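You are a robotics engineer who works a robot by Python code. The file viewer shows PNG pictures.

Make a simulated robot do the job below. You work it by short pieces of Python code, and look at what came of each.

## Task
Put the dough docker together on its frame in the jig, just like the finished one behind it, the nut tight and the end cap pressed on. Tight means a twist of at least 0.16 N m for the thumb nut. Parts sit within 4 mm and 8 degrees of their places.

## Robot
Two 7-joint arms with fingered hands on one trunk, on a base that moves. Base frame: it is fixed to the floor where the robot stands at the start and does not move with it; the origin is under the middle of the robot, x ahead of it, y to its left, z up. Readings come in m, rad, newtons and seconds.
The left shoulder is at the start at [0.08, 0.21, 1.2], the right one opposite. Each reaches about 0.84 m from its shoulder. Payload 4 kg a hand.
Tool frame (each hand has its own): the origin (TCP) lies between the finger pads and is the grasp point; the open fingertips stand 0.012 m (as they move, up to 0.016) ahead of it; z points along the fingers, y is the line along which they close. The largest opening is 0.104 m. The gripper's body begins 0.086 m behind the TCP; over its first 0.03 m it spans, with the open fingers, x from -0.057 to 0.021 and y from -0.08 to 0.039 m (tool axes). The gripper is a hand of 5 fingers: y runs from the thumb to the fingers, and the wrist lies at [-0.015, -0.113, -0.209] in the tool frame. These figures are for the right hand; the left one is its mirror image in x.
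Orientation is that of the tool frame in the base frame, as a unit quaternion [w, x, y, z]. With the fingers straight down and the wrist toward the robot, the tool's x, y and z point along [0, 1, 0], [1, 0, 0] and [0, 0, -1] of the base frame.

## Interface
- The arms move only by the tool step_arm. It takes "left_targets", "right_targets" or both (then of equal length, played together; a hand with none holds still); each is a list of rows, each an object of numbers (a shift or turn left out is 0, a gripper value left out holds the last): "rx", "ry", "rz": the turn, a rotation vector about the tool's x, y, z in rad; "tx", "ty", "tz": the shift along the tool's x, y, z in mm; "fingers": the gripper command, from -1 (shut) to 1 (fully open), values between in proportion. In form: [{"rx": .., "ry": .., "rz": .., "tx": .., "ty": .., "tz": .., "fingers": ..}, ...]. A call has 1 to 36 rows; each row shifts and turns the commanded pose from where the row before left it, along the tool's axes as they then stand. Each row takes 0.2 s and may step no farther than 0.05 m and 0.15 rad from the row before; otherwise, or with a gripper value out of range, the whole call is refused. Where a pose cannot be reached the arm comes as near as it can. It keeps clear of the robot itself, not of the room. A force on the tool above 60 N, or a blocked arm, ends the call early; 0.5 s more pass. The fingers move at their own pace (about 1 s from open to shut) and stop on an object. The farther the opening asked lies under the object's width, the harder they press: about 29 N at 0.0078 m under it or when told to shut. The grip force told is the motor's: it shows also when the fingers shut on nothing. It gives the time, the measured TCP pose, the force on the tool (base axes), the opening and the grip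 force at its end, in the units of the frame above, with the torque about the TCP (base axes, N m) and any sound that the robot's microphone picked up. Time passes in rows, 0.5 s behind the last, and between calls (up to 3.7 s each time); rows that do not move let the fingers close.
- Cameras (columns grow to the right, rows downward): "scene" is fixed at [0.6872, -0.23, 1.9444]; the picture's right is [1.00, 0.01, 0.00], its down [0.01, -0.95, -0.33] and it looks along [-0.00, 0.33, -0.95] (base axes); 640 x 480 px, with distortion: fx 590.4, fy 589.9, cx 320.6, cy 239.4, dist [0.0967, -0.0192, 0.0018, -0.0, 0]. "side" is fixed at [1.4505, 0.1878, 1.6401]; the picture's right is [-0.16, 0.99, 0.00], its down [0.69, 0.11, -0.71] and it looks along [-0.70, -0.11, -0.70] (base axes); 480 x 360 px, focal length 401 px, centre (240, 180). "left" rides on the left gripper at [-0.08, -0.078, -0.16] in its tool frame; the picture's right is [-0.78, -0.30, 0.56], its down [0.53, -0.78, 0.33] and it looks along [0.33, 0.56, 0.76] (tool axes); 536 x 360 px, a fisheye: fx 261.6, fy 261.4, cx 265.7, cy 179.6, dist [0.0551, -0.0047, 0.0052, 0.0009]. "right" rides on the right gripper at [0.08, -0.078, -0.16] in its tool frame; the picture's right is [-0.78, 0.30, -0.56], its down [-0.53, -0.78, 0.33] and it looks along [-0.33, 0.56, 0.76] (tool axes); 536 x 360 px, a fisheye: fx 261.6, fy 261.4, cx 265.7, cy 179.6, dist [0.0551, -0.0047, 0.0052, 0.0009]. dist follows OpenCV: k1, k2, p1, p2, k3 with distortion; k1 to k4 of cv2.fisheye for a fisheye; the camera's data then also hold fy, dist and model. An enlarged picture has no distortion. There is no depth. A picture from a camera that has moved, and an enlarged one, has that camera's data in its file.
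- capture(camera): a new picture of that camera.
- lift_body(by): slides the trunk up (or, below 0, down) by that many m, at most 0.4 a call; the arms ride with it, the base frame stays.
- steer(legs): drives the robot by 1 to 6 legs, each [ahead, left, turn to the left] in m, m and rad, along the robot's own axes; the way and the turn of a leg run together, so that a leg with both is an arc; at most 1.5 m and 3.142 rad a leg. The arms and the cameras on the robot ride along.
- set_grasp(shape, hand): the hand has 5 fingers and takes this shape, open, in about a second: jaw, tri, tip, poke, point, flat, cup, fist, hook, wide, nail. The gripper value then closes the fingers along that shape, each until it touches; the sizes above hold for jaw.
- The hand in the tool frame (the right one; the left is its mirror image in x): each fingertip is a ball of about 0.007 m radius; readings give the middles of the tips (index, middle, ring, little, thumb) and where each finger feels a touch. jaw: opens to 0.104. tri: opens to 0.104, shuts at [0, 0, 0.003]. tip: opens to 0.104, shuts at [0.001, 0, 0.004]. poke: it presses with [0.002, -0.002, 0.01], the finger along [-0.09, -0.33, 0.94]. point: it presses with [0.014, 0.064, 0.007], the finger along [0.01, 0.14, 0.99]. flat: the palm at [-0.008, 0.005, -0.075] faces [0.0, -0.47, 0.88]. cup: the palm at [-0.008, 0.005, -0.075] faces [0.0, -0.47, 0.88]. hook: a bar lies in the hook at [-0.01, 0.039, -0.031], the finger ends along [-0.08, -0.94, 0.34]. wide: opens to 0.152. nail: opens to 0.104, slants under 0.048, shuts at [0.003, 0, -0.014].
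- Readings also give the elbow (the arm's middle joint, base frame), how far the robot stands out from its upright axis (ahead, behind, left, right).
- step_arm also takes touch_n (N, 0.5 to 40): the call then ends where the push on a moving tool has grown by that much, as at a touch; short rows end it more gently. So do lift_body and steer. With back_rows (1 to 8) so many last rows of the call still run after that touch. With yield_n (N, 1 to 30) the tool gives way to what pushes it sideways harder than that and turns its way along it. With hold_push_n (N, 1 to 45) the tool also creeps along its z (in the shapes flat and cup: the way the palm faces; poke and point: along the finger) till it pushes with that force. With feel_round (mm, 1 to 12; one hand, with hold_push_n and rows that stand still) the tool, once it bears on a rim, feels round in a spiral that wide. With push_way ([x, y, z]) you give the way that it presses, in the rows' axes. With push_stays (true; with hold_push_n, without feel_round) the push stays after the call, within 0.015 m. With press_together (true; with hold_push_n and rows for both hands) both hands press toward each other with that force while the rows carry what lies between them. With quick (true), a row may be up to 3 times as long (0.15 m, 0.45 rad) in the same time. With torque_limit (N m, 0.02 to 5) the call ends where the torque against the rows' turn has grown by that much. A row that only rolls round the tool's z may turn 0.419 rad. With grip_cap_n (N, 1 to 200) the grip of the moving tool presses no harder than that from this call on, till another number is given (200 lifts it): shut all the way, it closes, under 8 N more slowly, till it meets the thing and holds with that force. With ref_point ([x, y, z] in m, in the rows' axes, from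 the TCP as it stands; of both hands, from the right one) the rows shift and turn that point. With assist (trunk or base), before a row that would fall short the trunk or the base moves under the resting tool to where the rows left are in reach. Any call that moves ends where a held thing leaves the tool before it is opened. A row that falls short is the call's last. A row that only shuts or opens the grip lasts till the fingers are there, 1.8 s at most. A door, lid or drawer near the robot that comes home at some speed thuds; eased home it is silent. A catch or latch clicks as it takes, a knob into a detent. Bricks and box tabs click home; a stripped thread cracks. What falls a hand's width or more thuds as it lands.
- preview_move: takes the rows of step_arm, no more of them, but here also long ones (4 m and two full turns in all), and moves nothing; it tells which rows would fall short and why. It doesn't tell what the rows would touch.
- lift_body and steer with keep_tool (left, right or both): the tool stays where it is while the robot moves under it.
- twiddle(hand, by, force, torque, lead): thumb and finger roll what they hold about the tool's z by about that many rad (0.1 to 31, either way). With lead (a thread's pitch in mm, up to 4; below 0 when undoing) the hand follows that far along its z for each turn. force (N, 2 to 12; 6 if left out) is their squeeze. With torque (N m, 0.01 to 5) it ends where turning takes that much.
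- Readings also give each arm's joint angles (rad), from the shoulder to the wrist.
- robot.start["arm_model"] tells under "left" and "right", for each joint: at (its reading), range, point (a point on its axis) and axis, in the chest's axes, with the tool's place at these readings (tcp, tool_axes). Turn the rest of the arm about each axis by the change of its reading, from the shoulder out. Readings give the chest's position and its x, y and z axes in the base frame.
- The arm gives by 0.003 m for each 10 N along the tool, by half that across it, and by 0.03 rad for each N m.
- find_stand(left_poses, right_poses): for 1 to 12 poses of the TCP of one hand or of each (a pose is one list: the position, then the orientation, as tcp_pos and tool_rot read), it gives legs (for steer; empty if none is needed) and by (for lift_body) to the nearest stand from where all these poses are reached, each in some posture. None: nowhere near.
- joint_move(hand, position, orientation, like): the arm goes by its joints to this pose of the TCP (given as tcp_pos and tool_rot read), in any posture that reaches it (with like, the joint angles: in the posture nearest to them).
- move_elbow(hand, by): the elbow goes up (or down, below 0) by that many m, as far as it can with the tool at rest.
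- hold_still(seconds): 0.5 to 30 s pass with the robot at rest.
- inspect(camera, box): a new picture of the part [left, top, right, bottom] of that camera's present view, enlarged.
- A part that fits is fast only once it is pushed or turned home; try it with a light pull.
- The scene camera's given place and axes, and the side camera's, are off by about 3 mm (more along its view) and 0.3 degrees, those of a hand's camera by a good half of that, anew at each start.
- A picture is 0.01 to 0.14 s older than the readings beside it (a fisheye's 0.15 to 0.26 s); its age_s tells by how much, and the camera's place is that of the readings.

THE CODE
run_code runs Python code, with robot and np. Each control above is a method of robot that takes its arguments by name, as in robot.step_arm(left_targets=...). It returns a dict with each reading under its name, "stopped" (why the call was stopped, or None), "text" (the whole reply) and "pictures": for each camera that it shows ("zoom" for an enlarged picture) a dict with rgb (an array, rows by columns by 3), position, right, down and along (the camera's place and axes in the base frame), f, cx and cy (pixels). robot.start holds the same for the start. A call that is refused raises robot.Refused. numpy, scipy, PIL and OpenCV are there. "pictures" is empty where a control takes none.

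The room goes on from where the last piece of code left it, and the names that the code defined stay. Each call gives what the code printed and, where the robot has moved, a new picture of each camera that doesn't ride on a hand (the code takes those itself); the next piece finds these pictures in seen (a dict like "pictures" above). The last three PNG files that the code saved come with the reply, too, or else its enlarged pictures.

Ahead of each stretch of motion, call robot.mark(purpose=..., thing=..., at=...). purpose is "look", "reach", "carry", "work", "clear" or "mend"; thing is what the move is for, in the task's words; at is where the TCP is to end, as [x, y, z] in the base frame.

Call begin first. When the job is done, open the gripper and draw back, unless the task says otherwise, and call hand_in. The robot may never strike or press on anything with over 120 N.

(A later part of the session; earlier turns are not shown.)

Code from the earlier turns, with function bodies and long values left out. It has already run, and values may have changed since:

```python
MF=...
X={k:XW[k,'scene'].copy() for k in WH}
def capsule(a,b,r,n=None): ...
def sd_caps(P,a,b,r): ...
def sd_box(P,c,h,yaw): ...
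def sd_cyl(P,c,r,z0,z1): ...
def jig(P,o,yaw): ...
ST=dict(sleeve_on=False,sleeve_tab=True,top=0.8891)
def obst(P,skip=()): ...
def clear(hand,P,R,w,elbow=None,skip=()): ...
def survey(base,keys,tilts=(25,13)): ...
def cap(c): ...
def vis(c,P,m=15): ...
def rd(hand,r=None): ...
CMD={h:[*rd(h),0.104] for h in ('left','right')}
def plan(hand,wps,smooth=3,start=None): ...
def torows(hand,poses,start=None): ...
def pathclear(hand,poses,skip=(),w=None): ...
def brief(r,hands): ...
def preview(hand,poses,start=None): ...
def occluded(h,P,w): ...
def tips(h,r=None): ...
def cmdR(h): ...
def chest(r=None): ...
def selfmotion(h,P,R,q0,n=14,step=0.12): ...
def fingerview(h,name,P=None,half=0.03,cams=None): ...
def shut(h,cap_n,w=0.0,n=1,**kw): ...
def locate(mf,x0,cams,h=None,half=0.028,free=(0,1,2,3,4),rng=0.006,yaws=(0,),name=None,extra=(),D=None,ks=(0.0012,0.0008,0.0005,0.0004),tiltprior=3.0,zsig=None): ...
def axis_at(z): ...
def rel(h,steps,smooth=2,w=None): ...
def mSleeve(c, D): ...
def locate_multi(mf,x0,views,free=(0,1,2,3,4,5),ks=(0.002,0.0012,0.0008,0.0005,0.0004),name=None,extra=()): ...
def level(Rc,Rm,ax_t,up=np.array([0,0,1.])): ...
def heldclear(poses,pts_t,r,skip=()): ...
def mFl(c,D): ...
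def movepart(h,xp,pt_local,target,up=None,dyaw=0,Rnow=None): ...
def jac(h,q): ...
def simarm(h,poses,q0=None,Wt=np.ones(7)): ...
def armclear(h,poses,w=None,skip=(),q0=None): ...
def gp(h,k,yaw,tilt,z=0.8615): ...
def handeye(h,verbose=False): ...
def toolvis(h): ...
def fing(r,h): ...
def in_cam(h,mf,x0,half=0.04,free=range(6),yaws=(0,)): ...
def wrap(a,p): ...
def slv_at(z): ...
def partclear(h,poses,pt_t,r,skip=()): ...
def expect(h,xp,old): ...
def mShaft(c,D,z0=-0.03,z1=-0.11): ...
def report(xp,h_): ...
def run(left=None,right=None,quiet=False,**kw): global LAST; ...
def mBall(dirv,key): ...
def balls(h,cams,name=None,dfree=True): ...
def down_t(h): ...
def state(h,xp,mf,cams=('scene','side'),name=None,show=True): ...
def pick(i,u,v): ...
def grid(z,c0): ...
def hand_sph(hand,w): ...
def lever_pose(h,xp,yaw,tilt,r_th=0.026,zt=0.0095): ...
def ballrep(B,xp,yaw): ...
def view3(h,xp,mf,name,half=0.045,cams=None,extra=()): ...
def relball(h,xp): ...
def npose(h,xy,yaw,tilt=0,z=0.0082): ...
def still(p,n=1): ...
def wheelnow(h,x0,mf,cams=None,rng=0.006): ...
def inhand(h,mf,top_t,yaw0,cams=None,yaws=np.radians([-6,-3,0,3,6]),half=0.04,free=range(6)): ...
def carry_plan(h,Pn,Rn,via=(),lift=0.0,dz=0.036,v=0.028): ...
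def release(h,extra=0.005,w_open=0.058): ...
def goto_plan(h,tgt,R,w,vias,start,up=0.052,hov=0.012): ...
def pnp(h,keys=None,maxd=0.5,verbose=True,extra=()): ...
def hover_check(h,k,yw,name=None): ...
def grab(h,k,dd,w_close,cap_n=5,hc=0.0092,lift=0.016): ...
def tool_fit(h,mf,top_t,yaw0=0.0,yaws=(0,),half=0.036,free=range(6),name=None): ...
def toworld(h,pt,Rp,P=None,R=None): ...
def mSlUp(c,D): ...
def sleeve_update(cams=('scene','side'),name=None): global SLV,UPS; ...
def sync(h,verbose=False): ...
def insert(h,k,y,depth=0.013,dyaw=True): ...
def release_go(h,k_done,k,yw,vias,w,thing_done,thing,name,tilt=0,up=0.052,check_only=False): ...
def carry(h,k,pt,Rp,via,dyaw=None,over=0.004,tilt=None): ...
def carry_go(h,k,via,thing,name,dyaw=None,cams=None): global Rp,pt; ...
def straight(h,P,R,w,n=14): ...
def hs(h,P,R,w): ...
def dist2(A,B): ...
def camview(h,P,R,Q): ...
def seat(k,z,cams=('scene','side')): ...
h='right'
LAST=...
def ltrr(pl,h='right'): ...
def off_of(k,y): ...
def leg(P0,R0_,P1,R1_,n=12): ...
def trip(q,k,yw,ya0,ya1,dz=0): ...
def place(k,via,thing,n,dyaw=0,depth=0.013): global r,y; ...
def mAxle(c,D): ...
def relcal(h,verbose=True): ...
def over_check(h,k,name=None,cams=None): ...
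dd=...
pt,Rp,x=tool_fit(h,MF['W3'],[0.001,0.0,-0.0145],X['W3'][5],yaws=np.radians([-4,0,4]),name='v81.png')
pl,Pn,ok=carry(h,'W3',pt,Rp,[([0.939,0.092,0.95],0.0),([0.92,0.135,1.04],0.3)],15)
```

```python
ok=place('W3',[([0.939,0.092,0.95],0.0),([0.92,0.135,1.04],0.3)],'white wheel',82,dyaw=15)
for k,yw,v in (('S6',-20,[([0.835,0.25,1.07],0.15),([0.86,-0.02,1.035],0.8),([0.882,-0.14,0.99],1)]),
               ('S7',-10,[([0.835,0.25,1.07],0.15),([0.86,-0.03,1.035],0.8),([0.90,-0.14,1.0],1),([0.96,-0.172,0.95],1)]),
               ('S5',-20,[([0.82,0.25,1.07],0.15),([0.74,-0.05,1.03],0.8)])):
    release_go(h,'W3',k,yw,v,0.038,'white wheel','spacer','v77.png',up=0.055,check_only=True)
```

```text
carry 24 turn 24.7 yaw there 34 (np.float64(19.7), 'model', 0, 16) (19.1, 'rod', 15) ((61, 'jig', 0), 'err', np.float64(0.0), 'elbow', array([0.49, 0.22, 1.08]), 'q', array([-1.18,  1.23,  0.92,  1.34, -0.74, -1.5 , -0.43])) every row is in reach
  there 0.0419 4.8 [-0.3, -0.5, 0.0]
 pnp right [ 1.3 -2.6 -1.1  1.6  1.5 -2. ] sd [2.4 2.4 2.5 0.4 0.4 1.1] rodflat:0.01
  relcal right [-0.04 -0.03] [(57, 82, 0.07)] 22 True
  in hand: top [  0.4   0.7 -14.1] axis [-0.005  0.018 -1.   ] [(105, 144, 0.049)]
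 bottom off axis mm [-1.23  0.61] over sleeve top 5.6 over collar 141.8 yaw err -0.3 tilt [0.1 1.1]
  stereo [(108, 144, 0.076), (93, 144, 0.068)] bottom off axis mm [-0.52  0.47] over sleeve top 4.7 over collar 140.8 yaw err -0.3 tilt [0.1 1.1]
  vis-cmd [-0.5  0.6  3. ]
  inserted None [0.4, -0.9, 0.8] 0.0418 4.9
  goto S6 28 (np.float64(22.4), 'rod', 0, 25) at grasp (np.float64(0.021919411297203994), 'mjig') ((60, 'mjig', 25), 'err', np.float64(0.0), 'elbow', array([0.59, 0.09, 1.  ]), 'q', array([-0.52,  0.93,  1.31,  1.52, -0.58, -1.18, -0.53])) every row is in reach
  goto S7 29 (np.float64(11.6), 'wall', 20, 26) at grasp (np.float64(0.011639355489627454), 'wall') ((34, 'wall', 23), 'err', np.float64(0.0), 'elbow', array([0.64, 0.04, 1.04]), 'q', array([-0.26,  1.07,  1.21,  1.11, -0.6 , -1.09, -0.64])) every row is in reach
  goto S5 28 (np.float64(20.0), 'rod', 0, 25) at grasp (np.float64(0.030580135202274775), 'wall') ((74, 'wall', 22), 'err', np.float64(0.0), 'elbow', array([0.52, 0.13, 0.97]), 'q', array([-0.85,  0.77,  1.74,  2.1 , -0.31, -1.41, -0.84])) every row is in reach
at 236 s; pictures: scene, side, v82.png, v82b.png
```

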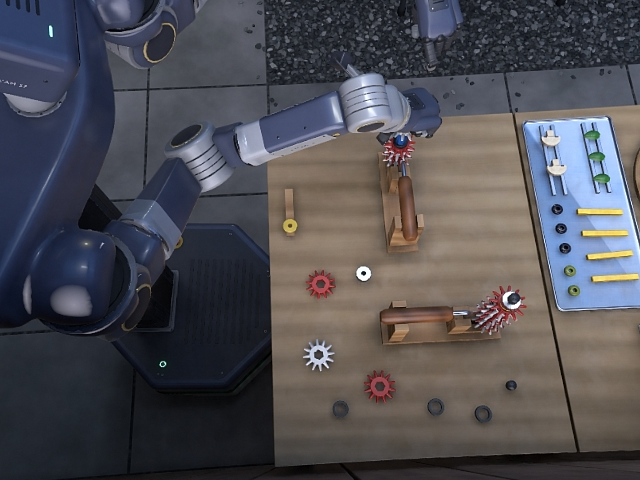

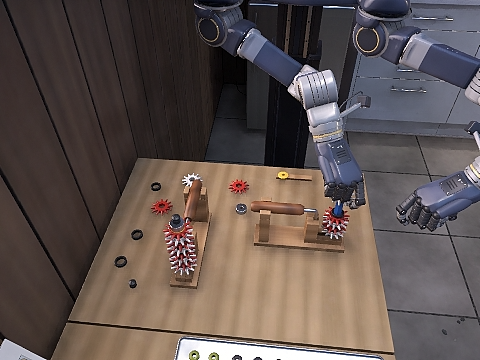

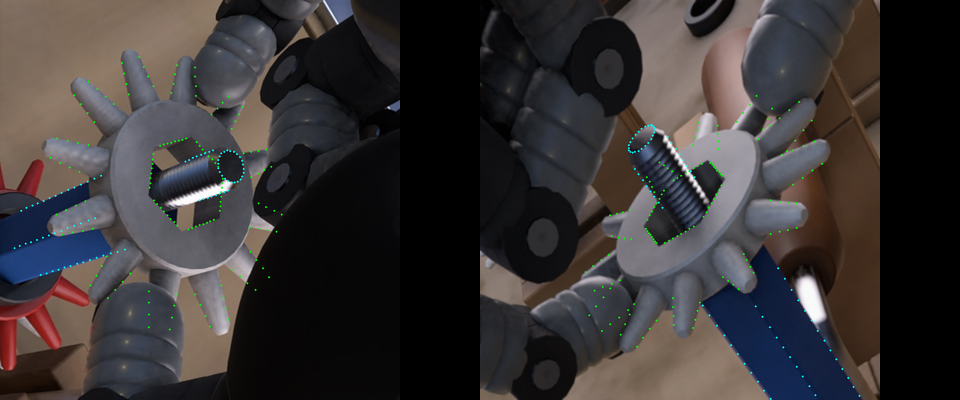

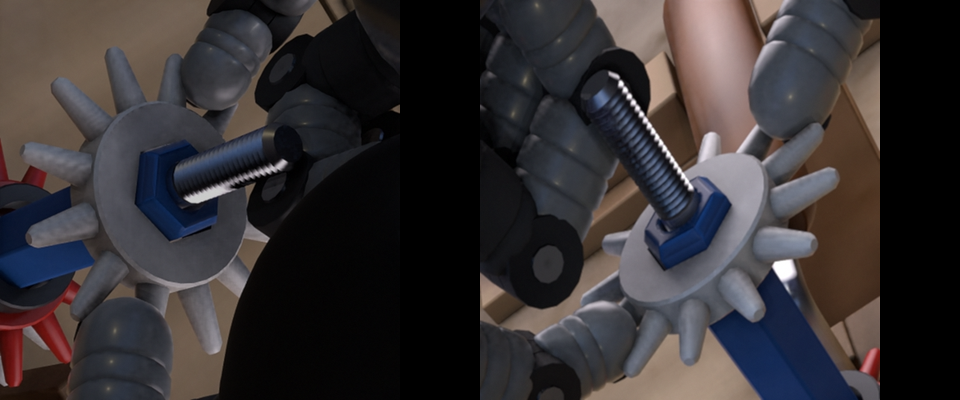

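```python
dd=release_go(h,'W3','S6',-18,[([0.835,0.25,1.07],0.15),([0.86,-0.02,1.035],0.8),([0.882,-0.14,0.99],1)],0.038,'white wheel','spacer','v83.png',up=0.055)
ST['top']=0.9732; print(dd,np.round((toolvis(h)[0]-CMD[h][0])*1000,1),LAST['right_ft_force'])
x,zs=seat('W3',0.9732)
```

```text
goto S6 28 (np.float64(22.3), 'rod', 0, 25) at grasp (np.float64(0.02272666691899305), 'mjig') ((61, 'mjig', 25), 'err', np.float64(0.0), 'elbow', array([0.59, 0.09, 1.  ]), 'q', array([-0.51,  0.93,  1.31,  1.51, -0.56, -1.19, -0.58])) every row is in reach
 pnp right [ 1.2 -2.2 -2.  -0.2  1.4 -1.5] sd [1.9 1.7 0.9 0.4 0.4 0.2] S6:0.04 S7:0.08 cap:0.10
 hover S6 along/across/height vis [ 0.3  0.2 21.8] reading [-1.7 -1.1 20.8] yaw err -0.1
[-0.0004 -0.0001 -0.0218] [ 1.3 -0.2  2.1] [0.8, -1.0, 0.0]
  seat W3 top z 0.9726 expected 0.9732 off [-0.4 -0.5] yaw 48.2 [(100, 144, 0.066), (82, 144, 0.077)]
at 242 s; pictures: scene, side, v83.png
```

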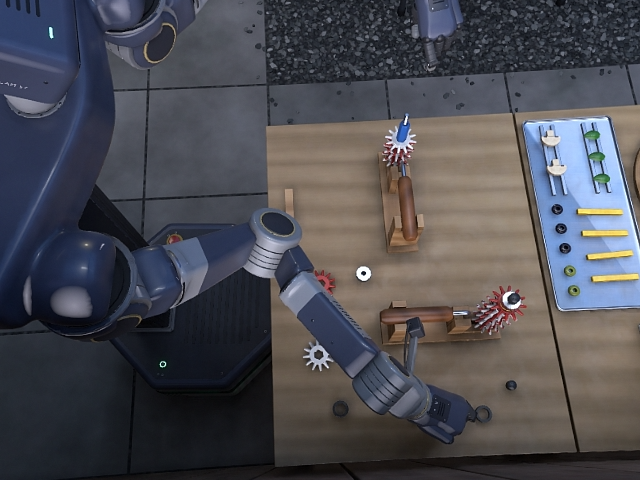

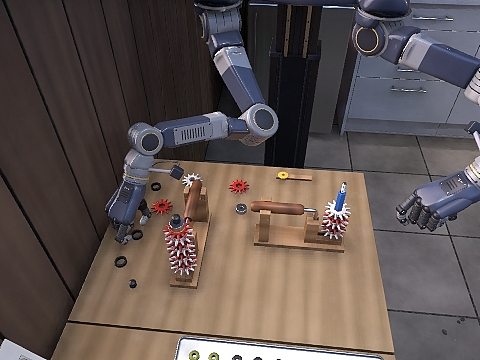

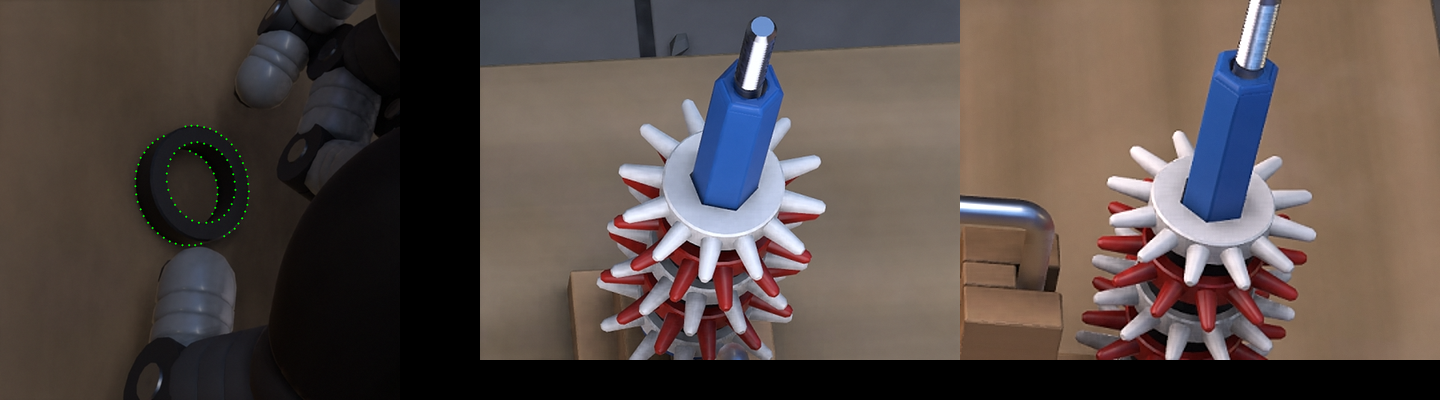

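```python
r=grab(h,'S6',dd,0.012,hc=0.006)
pt,Rp,x=tool_fit(h,MF['S6'],[0.001,-0.001,-0.014],0,free=(0,1,2,3,4),half=0.028,name='v84.png')
sleeve_update()
VIA=[([0.884,-0.15,0.95],0.0),([0.87,-0.075,1.025],0.15),([0.85,0.10,1.05],0.6)]
pl,Pn,ok=carry(h,'S6',pt,Rp,VIA,45); print(ok,ltrr(pl),np.round(Pn,4))
```

```text
pressed 0 [0.3, 0.9, 2.6] [0.8866, -0.1648, 0.8422] [[5.0, 22.0, -6.0], None]
  shut 0 0.0228 5.0 [[3.3, 18.4, -14.2], [2.3, -20.3, -14.8]]
  lifted 0.0225 4.7 [[3.3, 18.4, -14.2], [2.3, -20.3, -14.8]] [[4.0, 13.0, -15.0], [1.0, -14.0, -13.0]]
  in hand: top [  1.5  -1.4 -13.7] axis [ 0.003  0.002 -1.   ] [(74, 92, 0.04)]
  sleeve top [ 0.72 -0.54] yaw 46.6 tilt [0.42 0.15] [(80, 84, 0.035), (60, 84, 0.048)] rod [ 0.17 -0.09] [(24, 24, 0.031), (17, 24, 0.086)]
  carry 31 turn 45.0 yaw there 27 (np.float64(21.8), 'rod', 22, 23) (18.0, 'rod', 22) ((62, 'mjig', 0), 'err', np.float64(0.0), 'elbow', array([0.48, 0.22, 1.07]), 'q', array([-1.19,  1.22,  0.88,  1.34, -0.8 , -1.48, -0.28])) every row is in reach
True 78 [0.8327 0.3037 1.0223]
at 247 s; pictures: scene, side, v84.png
```

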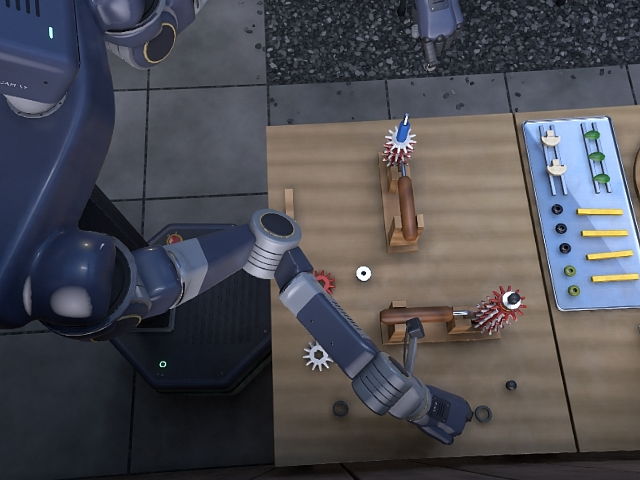

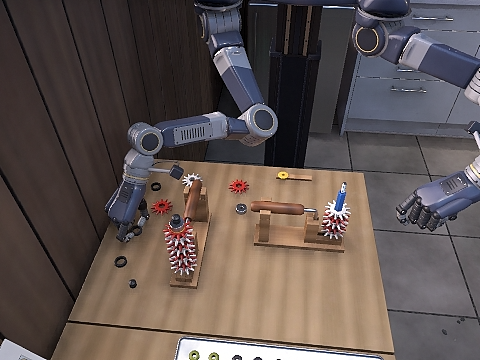

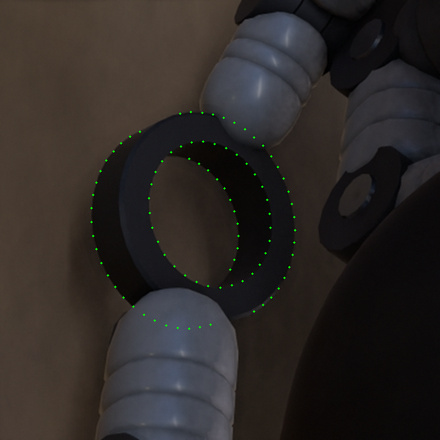

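```python
ok=place('S6',VIA,'spacer',85,dyaw=45)
for k,yw,v in (('R3',66,[([0.80,0.26,1.07],0.15),([0.70,0.09,1.0],0.9)]),('R3',36,[([0.80,0.26,1.07],0.15),([0.70,0.09,1.0],0.9)]),
               ('R4',2.8,[([0.825,0.25,1.07],0.15),([0.795,-0.04,1.035],0.8),([0.79,-0.12,0.99],1)])):
    release_go(h,'S6',k,yw,v,0.05,'spacer','red wheel','v77.png',up=0.055,check_only=True)
```

```text
carry 31 turn 45.0 yaw there 27 (np.float64(21.8), 'rod', 22, 23) (18.0, 'rod', 22) ((62, 'mjig', 0), 'err', np.float64(0.0), 'elbow', array([0.48, 0.22, 1.07]), 'q', array([-1.19,  1.22,  0.88,  1.34, -0.8 , -1.48, -0.28])) every row is in reach
  there 0.0227 4.9 [-0.8, -0.1, -0.6]
 pnp right [ 2.1 -1.4 -1.3 -0.1  2.7 -2.1] sd [2.4 2.4 2.5 0.4 0.4 1.1] rodflat:0.03
  relcal right [ 0.01 -0.05] [(61, 82, 0.051)] 24 True
  in hand: top [  2.2  -1.7 -14.2] axis [-0.029  0.004 -1.   ] [(70, 92, 0.064)]
 bottom off axis mm [-0.62  0.68] over sleeve top 4.3 over collar 140.4 yaw err -1.6 tilt [1.4 1. ]
  stereo [(67, 92, 0.073), (61, 92, 0.075)] bottom off axis mm [-0.92  0.79] over sleeve top 4.7 over collar 140.9 yaw err -1.6 tilt [1.4 1. ]
  vis-cmd [ 1.2 -0.   0.7]
  inserted None [0.4, -0.1, 0.5] 0.0227 5.0
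  goto R3 22 (np.float64(17.4), 'rod', 0, 19) at grasp (np.float64(0.07286366309498557), 'mjig') ((118, 'mjig', 19), 'err', np.float64(25.8), 'elbow', array([0.51, 0.21, 1.07]), 'q', array([-1.09,  1.15,  1.84,  2.03, -0.52, -1.88, -2.08])) every row is in reach
  goto R3 22 (np.float64(17.6), 'rod', 0, 19) at grasp (np.float64(0.06653604681497094), 'mjig') ((141, 'table', 12), 'err', np.float64(0.0), 'elbow', array([0.38, 0.16, 0.96]), 'q', array([-1.54,  0.7 ,  1.84,  2.2 , -0.1 , -1.65, -1.14])) every row is in reach
  goto R4 27 (np.float64(21.3), 'rod', 0, 24) at grasp (np.float64(0.05557188797172294), 'mjig') ((63, 'wall', 21), 'err', np.float64(0.0), 'elbow', array([0.56, 0.12, 0.99]), 'q', array([-0.68,  0.88,  1.55,  1.87, -0.31, -1.5 , -1.12])) every row is in reach
at 255 s; pictures: scene, side, v85.png, v85b.png
```

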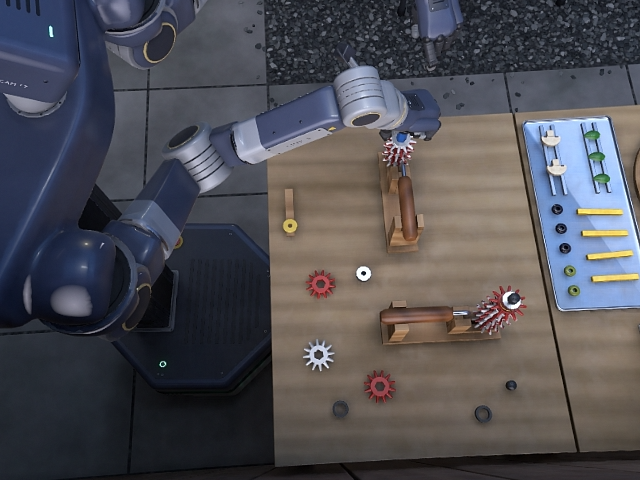

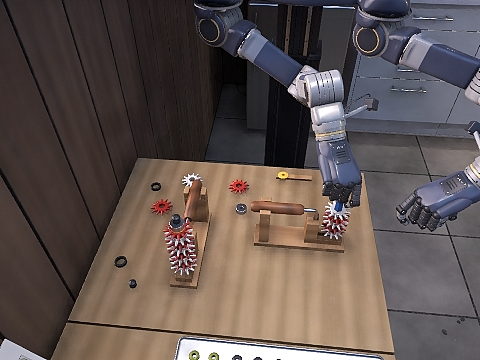

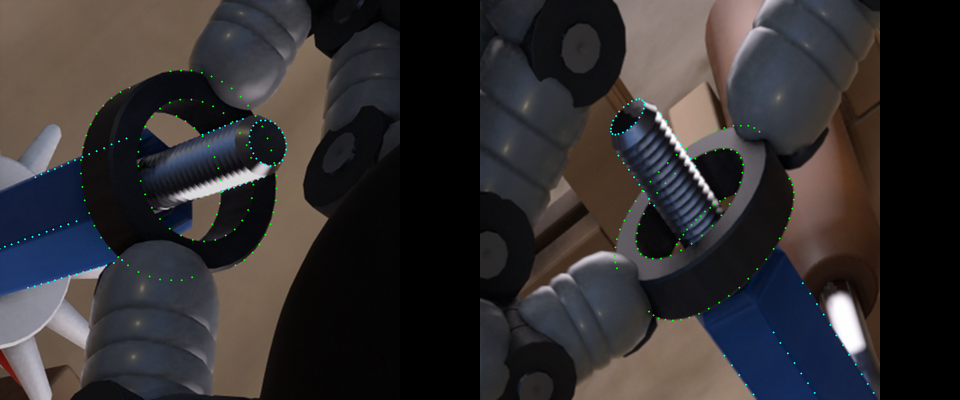

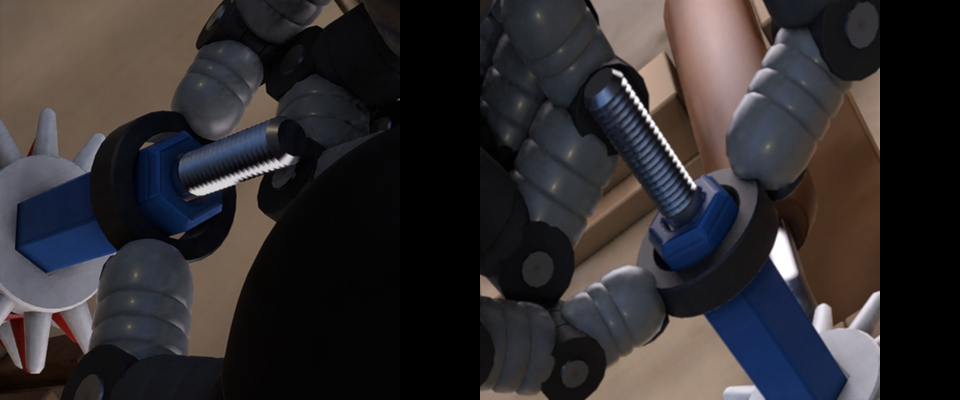

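```python
dd=release_go(h,'S6','R3',36,[([0.80,0.26,1.07],0.15),([0.70,0.09,0.98],0.9)],0.05,'spacer','red wheel','v86.png',up=0.055)
ST['top']=0.9808; print(dd,np.round((toolvis(h)[0]-CMD[h][0])*1000,1),LAST['right_ft_force'],LAST['right_elbow'],LAST['right_joint angles'])
```

```text
goto R3 22 (np.float64(17.7), 'rod', 0, 19) at grasp (np.float64(0.06653604681497094), 'mjig') ((141, 'table', 12), 'err', np.float64(0.0), 'elbow', array([0.38, 0.15, 0.95]), 'q', array([-1.55,  0.68,  1.84,  2.2 , -0.09, -1.65, -1.12])) every row is in reach
 pnp right [-0.3 -1.2  0.9  0.6  1.7 -3.1] sd [2.  2.  0.8 0.4 0.4 0.2] wa2:0.07 R3:0.07
 hover R3 along/across/height vis [ 0.9  1.2 22.9] reading [-0.8  1.3 22.1] yaw err 0.0
[-0.     -0.0015 -0.0229] [1.  0.7 3.2] [0.4, 0.1, -0.9] [0.4047, 0.199, 1.0135] [-1.445, 0.93, 1.899, 2.203, -0.234, -1.609, -1.382]
at 261 s; pictures: scene, side, v86.png
```

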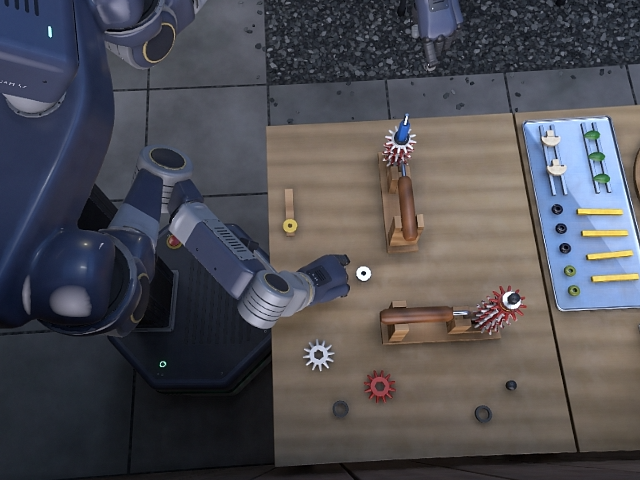

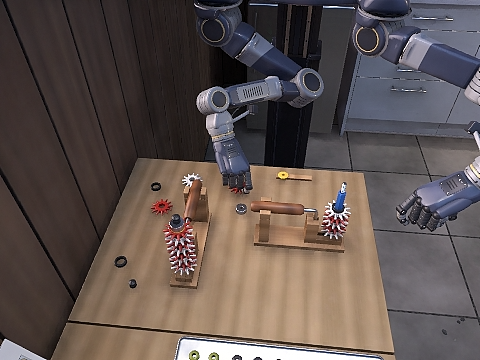

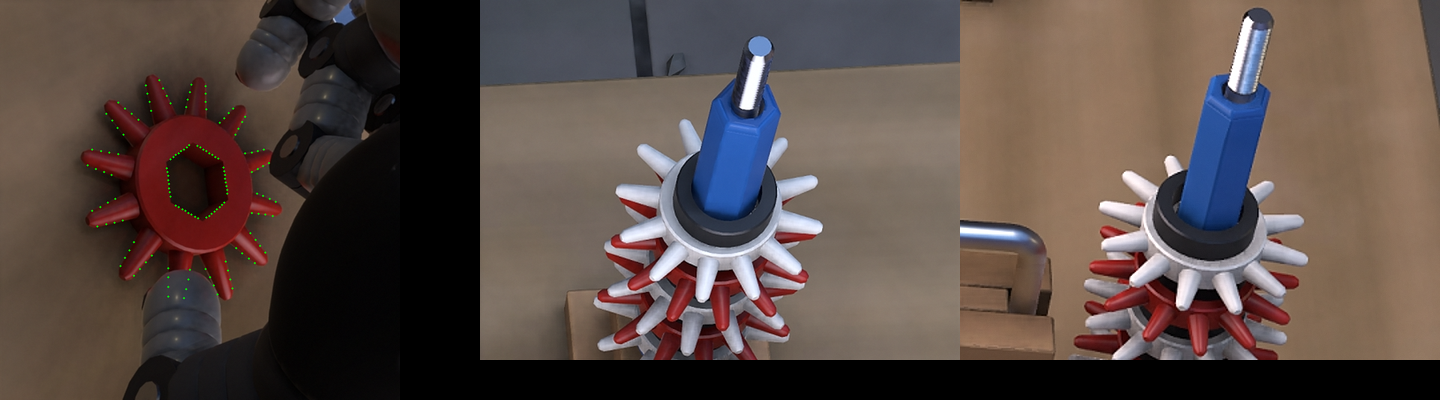

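```python
dd[2]=-0.0222
r=grab(h,'R3',dd,0.026,hc=0.0075)
pt,Rp,x=tool_fit(h,MF['R3'],[0.001,0.0,-0.0145],X['R3'][5],yaws=np.radians([-4,0,4]),name='v87.png')
sleeve_update()
VIA=[([0.69,0.07,0.93],0.1),([0.735,0.16,1.035],0.55)]
pl,Pn,ok=carry(h,'R3',pt,Rp,VIA,-10); print(ok,ltrr(pl),np.round(Pn,4))
```

```text
pressed 0 [-0.6, -0.7, 3.1] [0.6835, 0.0544, 0.8462] [[3.0, 29.0, -6.0], [-3.0, -28.0, -6.0]]
  shut 0 0.0422 4.7 [[2.6, 27.7, -15.3], [2.0, -28.6, -15.5]]
  lifted 0.0419 4.5 [[1.4, 28.0, -14.5], [0.9, -28.2, -14.5]] [[0.0, 26.0, -8.0], [3.0, -25.0, -11.0]]
  in hand: top [  0.1   0.6 -14.2] axis [-0.008  0.013 -1.   ] [(108, 144, 0.045)]
  sleeve top [ 0.83 -0.54] yaw 46.6 tilt [0.51 0.3 ] [(82, 84, 0.045), (59, 84, 0.047)] rod [ 0.27 -0.09] [(24, 24, 0.027), (18, 24, 0.099)]
  carry 25 turn -18.2 yaw there 18 (np.float64(23.0), 'rod', 15, 17) (18.6, 'rod', 16) ((161, 'rod', 22), 'err', np.float64(0.0), 'elbow', array([0.45, 0.24, 1.11]), 'q', array([-1.31,  1.34,  1.07,  1.32, -1.08, -1.34, -0.18])) every row is in reach
True 83 [0.8304 0.3039 1.0231]
at 265 s; pictures: scene, side, v87.png
```

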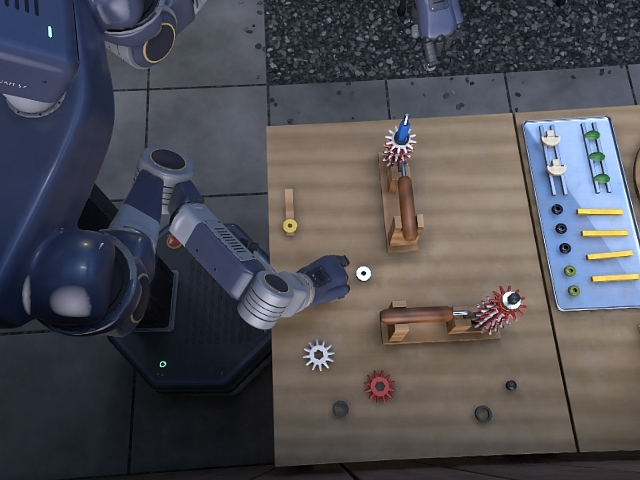

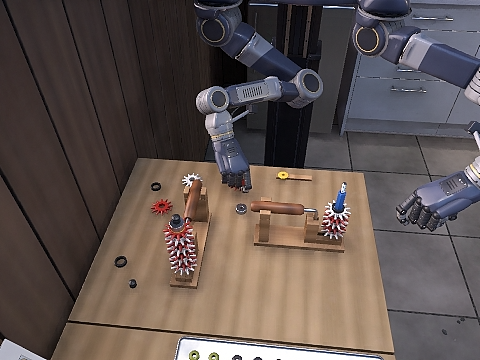

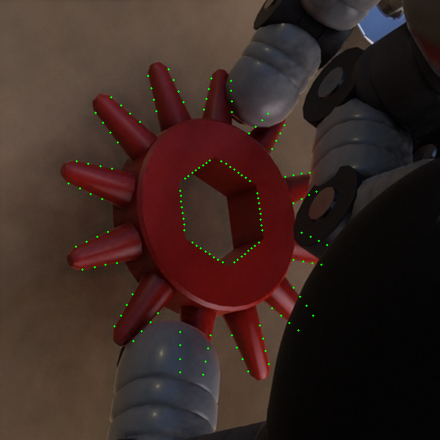

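```python
ok=place('R3',VIA,'red wheel',88,dyaw=-10)
for yw,tl in ((-10,0),(-10,-3),(-5,-3),(-15,-3)):
    release_go(h,'R3','S7',yw,[([0.835,0.25,1.07],0.15),([0.86,-0.03,1.035],0.8),([0.90,-0.135,1.0],1),([0.96,-0.168,0.95],1)],0.038,'red wheel','spacer','v77.png',up=0.055,tilt=tl,check_only=True)
print(LAST['right_elbow'])
```

```text
carry 25 turn -18.2 yaw there 18 (np.float64(23.0), 'rod', 15, 17) (18.6, 'rod', 16) ((161, 'rod', 22), 'err', np.float64(0.0), 'elbow', array([0.45, 0.24, 1.11]), 'q', array([-1.31,  1.34,  1.07,  1.32, -1.08, -1.34, -0.18])) every row is in reach
  there 0.0419 5.4 [-0.5, -0.6, -0.8]
 pnp right [ 1.  -2.6 -1.1  1.8  1.1 -1.8] sd [2.4 2.4 2.5 0.4 0.4 1.1] rodflat:0.02
  relcal right [-0.01 -0.03] [(53, 82, 0.065)] 22 True
  in hand: top [  0.3   0.7 -14.3] axis [-0.006  0.023 -1.   ] [(107, 144, 0.044)]
 bottom off axis mm [0.87 0.84] over sleeve top 5.0 over collar 141.1 yaw err -0.3 tilt [-0.2  1. ]
  stereo [(100, 144, 0.063), (77, 144, 0.122)] bottom off axis mm [1.87 0.32] over sleeve top 3.5 over collar 139.6 yaw err -0.3 tilt [-0.2  1. ]
  vis-cmd [2.2 0.8 1.9]
  inserted None [0.1, 0.0, -0.5] 0.0419 4.8
  goto S7 29 (np.float64(11.6), 'wall', 20, 26) at grasp (np.float64(0.011639355489627454), 'wall') ((34, 'wall', 23), 'err', np.float64(0.0), 'elbow', array([0.65, 0.06, 1.07]), 'q', array([-0.29,  1.17,  1.4 ,  1.11, -0.73, -1.03, -0.74])) every row is in reach
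  goto S7 29 (np.float64(15.3), 'wall', 20, 26) at grasp (np.float64(0.015342016993782778), 'wall') ((44, 'wall', 23), 'err', np.float64(0.0), 'elbow', array([0.65, 0.06, 1.06]), 'q', array([-0.31,  1.16,  1.38,  1.11, -0.76, -1.  , -0.71])) every row is in reach
  goto S7 29 (np.float64(16.3), 'wall', 20, 26) at grasp (np.float64(0.016303066798318624), 'wall') ((35, 'wall', 23), 'err', np.float64(0.0), 'elbow', array([0.65, 0.06, 1.07]), 'q', array([-0.29,  1.17,  1.39,  1.11, -0.71, -1.04, -0.83])) every row is in reach
  goto S7 29 (np.float64(14.7), 'wall', 20, 26) at grasp (np.float64(0.014695448453358587), 'wall') ((47, 'mjig', 26), 'err', np.float64(0.0), 'elbow', array([0.65, 0.07, 1.06]), 'q', array([-0.34,  1.15,  1.36,  1.12, -0.81, -0.98, -0.59])) every row is in reach
[0.448, 0.2398, 1.0941]
at 272 s; pictures: scene, side, v88.png, v88b.png
```

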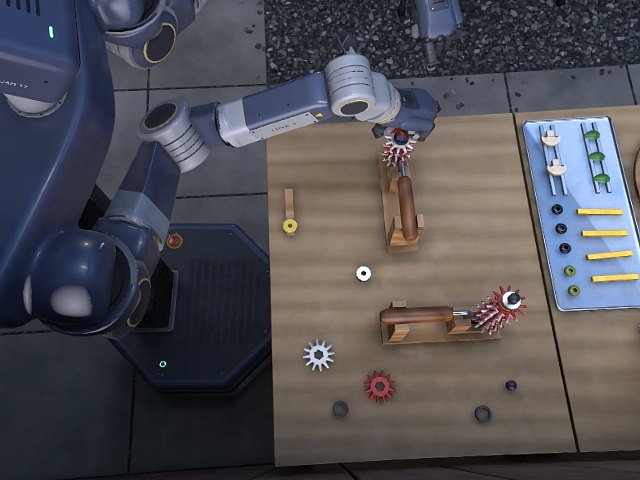

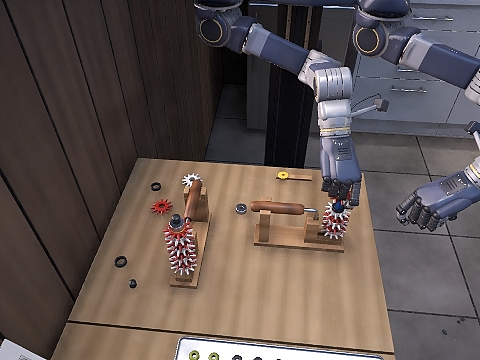

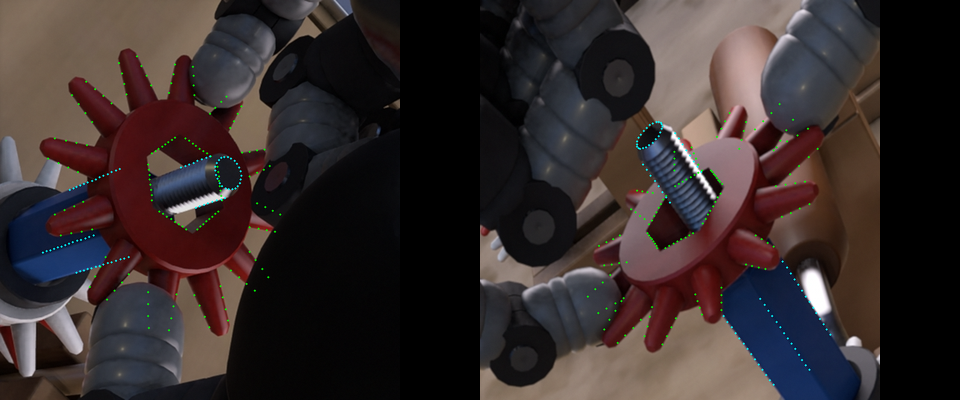

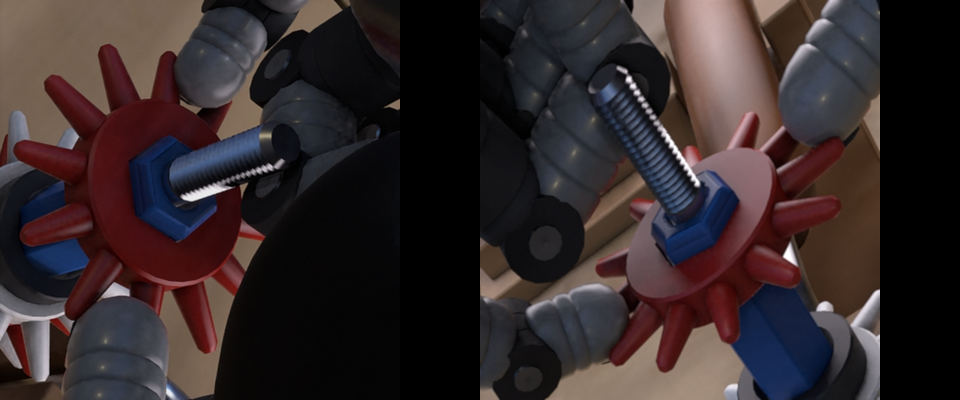

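```python
dd=release_go(h,'R3','S7',-10,[([0.835,0.25,1.07],0.15),([0.86,-0.03,1.035],0.8),([0.90,-0.135,1.0],1),([0.96,-0.168,0.95],1)],0.038,'red wheel','spacer','v89.png',up=0.055,tilt=-3)
ST['top']=0.9898; print(dd,np.round((toolvis(h)[0]-CMD[h][0])*1000,1),LAST['right_ft_force'],LAST['right_elbow'])
x,zs=seat('R3',0.9898)
```

```text
goto S7 29 (np.float64(15.3), 'wall', 20, 26) at grasp (np.float64(0.015342016993782778), 'wall') ((44, 'wall', 23), 'err', np.float64(0.0), 'elbow', array([0.65, 0.06, 1.06]), 'q', array([-0.31,  1.16,  1.38,  1.11, -0.76, -1.  , -0.71])) every row is in reach
 pnp right [ 0.8 -2.5 -0.6  1.2  1.1 -2.8] sd [2.3 2.2 1.2 0.4 0.5 0.2] cap:0.09 S7:0.06
 hover S7 along/across/height vis [ 0.1  0.6 21.3] reading [-0.8 -0.2 20.4] yaw err 0.0
[-0.0002 -0.0005 -0.0213] [1.1 0.  1.6] [0.4, 0.4, -0.5] [0.6483, 0.065, 1.0662]
  seat R3 top z 0.9894 expected 0.9898 off [-0.3  0. ] yaw 48.6 [(103, 144, 0.068), (95, 144, 0.063)]
at 279 s; pictures: scene, side, v89.png
```

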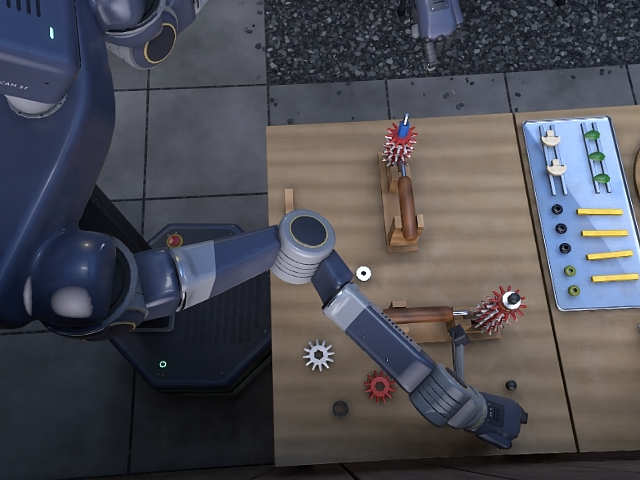

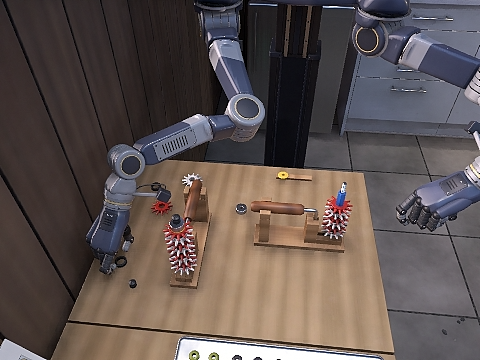

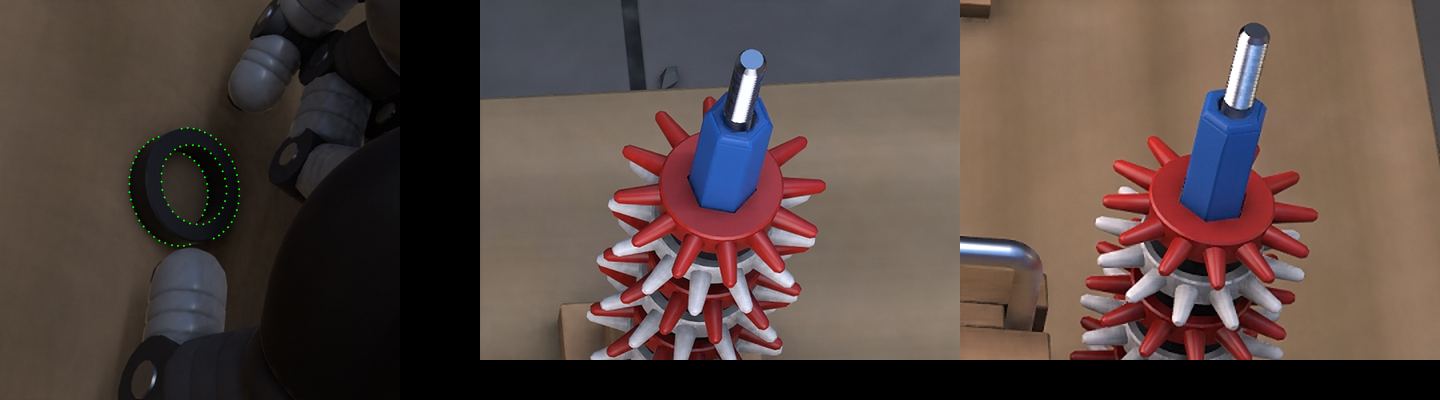

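```python
ST['top']=0.9894
r=grab(h,'S7',dd,0.012,hc=0.006)
pt,Rp,x=tool_fit(h,MF['S7'],[0.001,-0.001,-0.014],0,free=(0,1,2,3,4),half=0.028,name='v90.png')
sleeve_update()
VIA=[([0.955,-0.165,0.92],0.0),([0.895,-0.125,0.995],0.05),([0.86,-0.03,1.035],0.3),([0.845,0.12,1.05],0.7)]
pl,Pn,ok=carry(h,'S7',pt,Rp,VIA,18); print(ok,ltrr(pl),np.round(Pn,4))
```

```text
pressed 0 [1.4, 0.7, 2.7] [0.9686, -0.175, 0.8427] [[6.0, 22.0, -7.0], None]
  shut 0 0.023 5.2 [[1.3, 18.3, -14.2], [3.2, -19.9, -14.8]]
  lifted 0.0217 5.1 [[3.2, 18.8, -12.2], [3.2, -19.9, -14.8]] [[2.0, 13.0, -12.0], [4.0, -14.0, -14.0]]
  in hand: top [  1.   -1.3 -13.6] axis [-0.097  0.045 -0.994] [(71, 92, 0.065)]
  sleeve top [ 0.51 -0.48] yaw 46.7 tilt [0.55 0.27] [(80, 84, 0.028), (59, 84, 0.061)] rod [-0.07 -0.04] [(24, 24, 0.025), (18, 24, 0.086)]
  carry 32 turn 18.0 yaw there 8 (np.float64(15.4), 'wall', 0, 24) (18.0, 'rod', 23) ((45, 'wall', 0), 'err', np.float64(0.0), 'elbow', array([0.45, 0.24, 1.1 ]), 'q', array([-1.31,  1.31,  1.  ,  1.25, -1.21, -1.36,  0.07])) every row is in reach
True 90 [0.8323 0.3025 1.0225]
at 283 s; pictures: scene, side, v90.png
```

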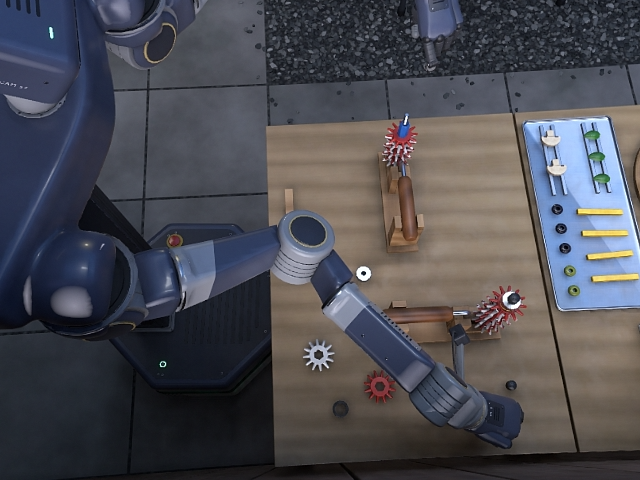

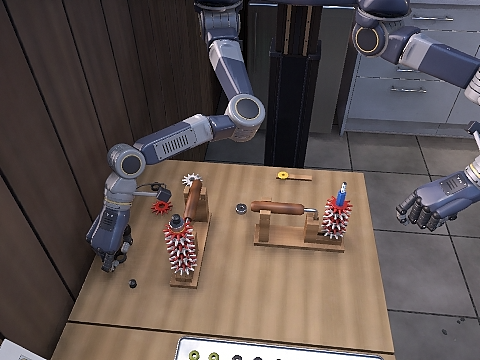

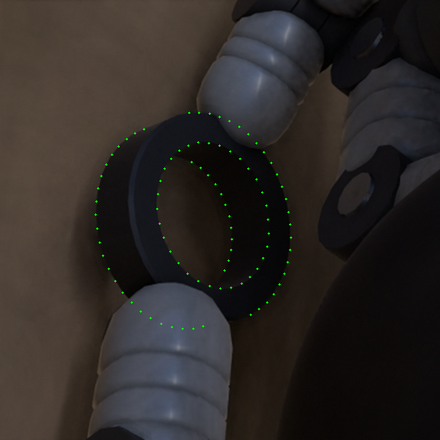

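```python
ok=place('S7',VIA,'spacer',91,dyaw=18)
for yw in (-7.4,-37.4,22.6):
    release_go(h,'S7','W4',yw,[([0.81,0.25,1.07],0.15),([0.71,0.0,1.0],0.85)],0.05,'spacer','white wheel','v77.png',up=0.055,check_only=True)
```

```text
carry 32 turn 18.0 yaw there 8 (np.float64(15.4), 'wall', 0, 24) (18.0, 'rod', 23) ((45, 'wall', 0), 'err', np.float64(0.0), 'elbow', array([0.45, 0.24, 1.1 ]), 'q', array([-1.31,  1.31,  1.  ,  1.25, -1.21, -1.36,  0.07])) every row is in reach
  there 0.0228 5.1 [-0.2, 0.4, -0.6]
 pnp right [ 1.1 -2.2 -1.1  1.2  1.2 -1.9] sd [2.4 2.4 2.5 0.4 0.4 1.1] rodflat:0.02
  relcal right [-0.02 -0.06] [(60, 82, 0.045)] 23 True
  in hand: top [  0.8  -1.4 -13.8] axis [-0.087  0.02  -0.996] [(63, 92, 0.063)]
 bottom off axis mm [ 1.07 -0.24] over sleeve top 4.6 over collar 140.7 yaw err -29.0 tilt [2.  1.3]
  stereo [(63, 92, 0.077), (70, 92, 0.071)] bottom off axis mm [0.54 0.04] over sleeve top 5.3 over collar 141.5 yaw err -29.0 tilt [2.  1.3]
  vis-cmd [2.3 0.1 1.3]
  inserted None [0.1, -0.9, -0.2] 0.0228 5.0
  goto W4 25 (np.float64(21.0), 'rod', 0, 22) at grasp (np.float64(0.06371278107816579), 'mjig') ((145, 'wall', 19), 'err', np.float64(0.0), 'elbow', array([0.44, 0.19, 1.  ]), 'q', array([-1.3 ,  0.89,  2.02,  2.3 , -0.26, -1.36, -0.97])) every row is in reach
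  goto W4 25 (np.float64(21.2), 'rod', 0, 22) at grasp (np.float64(0.08056659484108984), 'mjig') ((148, 'rod', 0), 'err', np.float64(0.0), 'elbow', array([0.36, 0.17, 0.97]), 'q', array([-1.64,  0.76,  1.95,  2.26, -0.72, -1.19, -0.01])) every row is in reach
  goto W4 25 (np.float64(20.9), 'rod', 0, 22) at grasp (np.float64(0.06589624383756376), 'mjig') ((87, 'wall', 19), 'err', np.float64(0.0), 'elbow', array([0.55, 0.16, 1.03]), 'q', array([-0.87,  0.99,  1.92,  2.2 , -0.27, -1.78, -1.7 ])) every row is in reach
at 292 s; pictures: scene, side, v91.png, v91b.png
```

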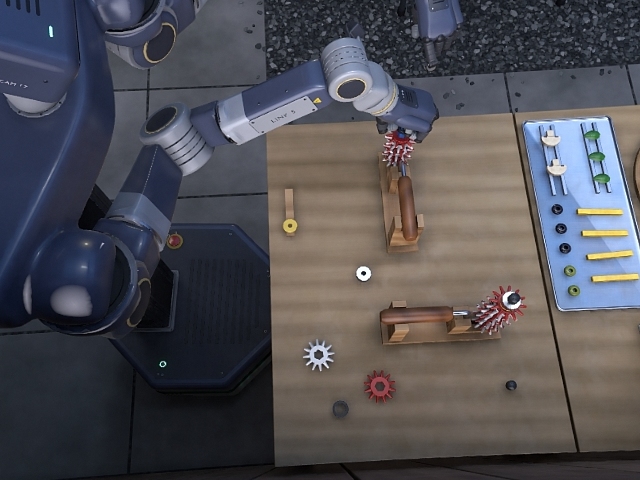

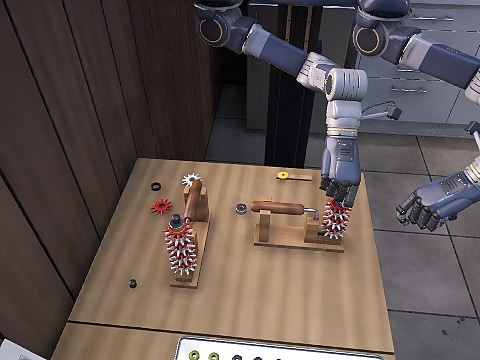

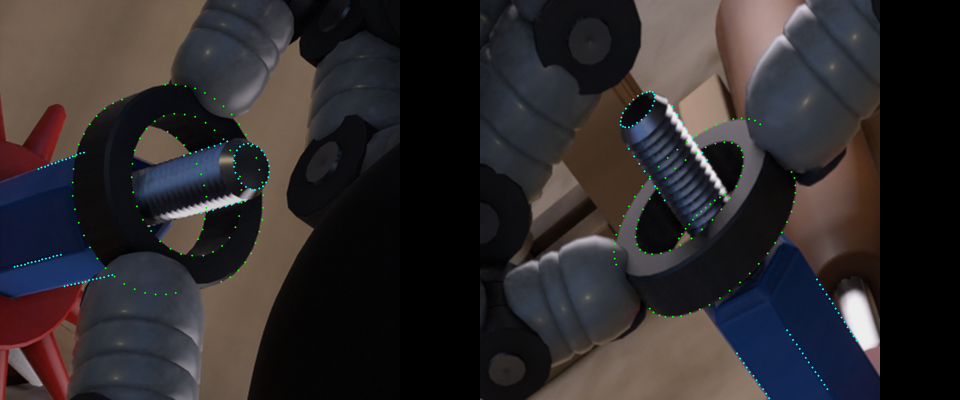

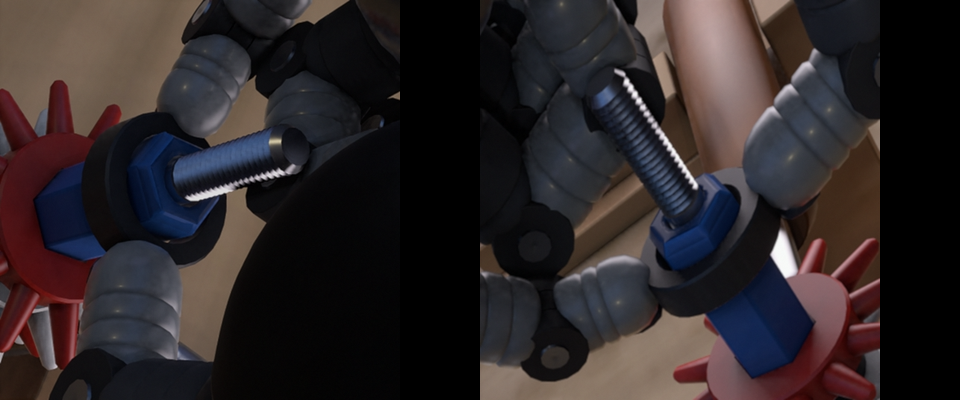

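```python
dd=release_go(h,'S7','W4',-7.4,[([0.81,0.25,1.07],0.15),([0.71,0.0,1.0],0.85)],0.05,'spacer','white wheel','v92.png',up=0.055)
ST['top']=0.9974; print(dd,np.round((toolvis(h)[0]-CMD[h][0])*1000,1),LAST['right_ft_force'],LAST['right_elbow'],LAST['right_joint angles'])
```

```text
goto W4 25 (np.float64(21.0), 'rod', 0, 22) at grasp (np.float64(0.06371278107816579), 'mjig') ((145, 'wall', 19), 'err', np.float64(0.0), 'elbow', array([0.44, 0.19, 1.  ]), 'q', array([-1.3 ,  0.89,  2.02,  2.3 , -0.26, -1.36, -0.97])) every row is in reach
 pnp right [ 0.4 -1.4 -0.9  0.8  0.9 -0.7] sd [1.4 1.7 1.2 0.4 0.4 0.6] W4:0.04 cap:0.03
 hover W4 along/across/height vis [ 0.9  1.4 21.9] reading [-2.   0.8 19.7] yaw err -0.3
[-0.001  -0.0013 -0.0219] [1.9 0.8 2.2] [-0.9, 0.7, -0.6] [0.4426, 0.1929, 1.0075] [-1.302, 0.899, 2.032, 2.3, -0.26, -1.351, -0.981]
at 298 s; pictures: scene, side, v92.png
```

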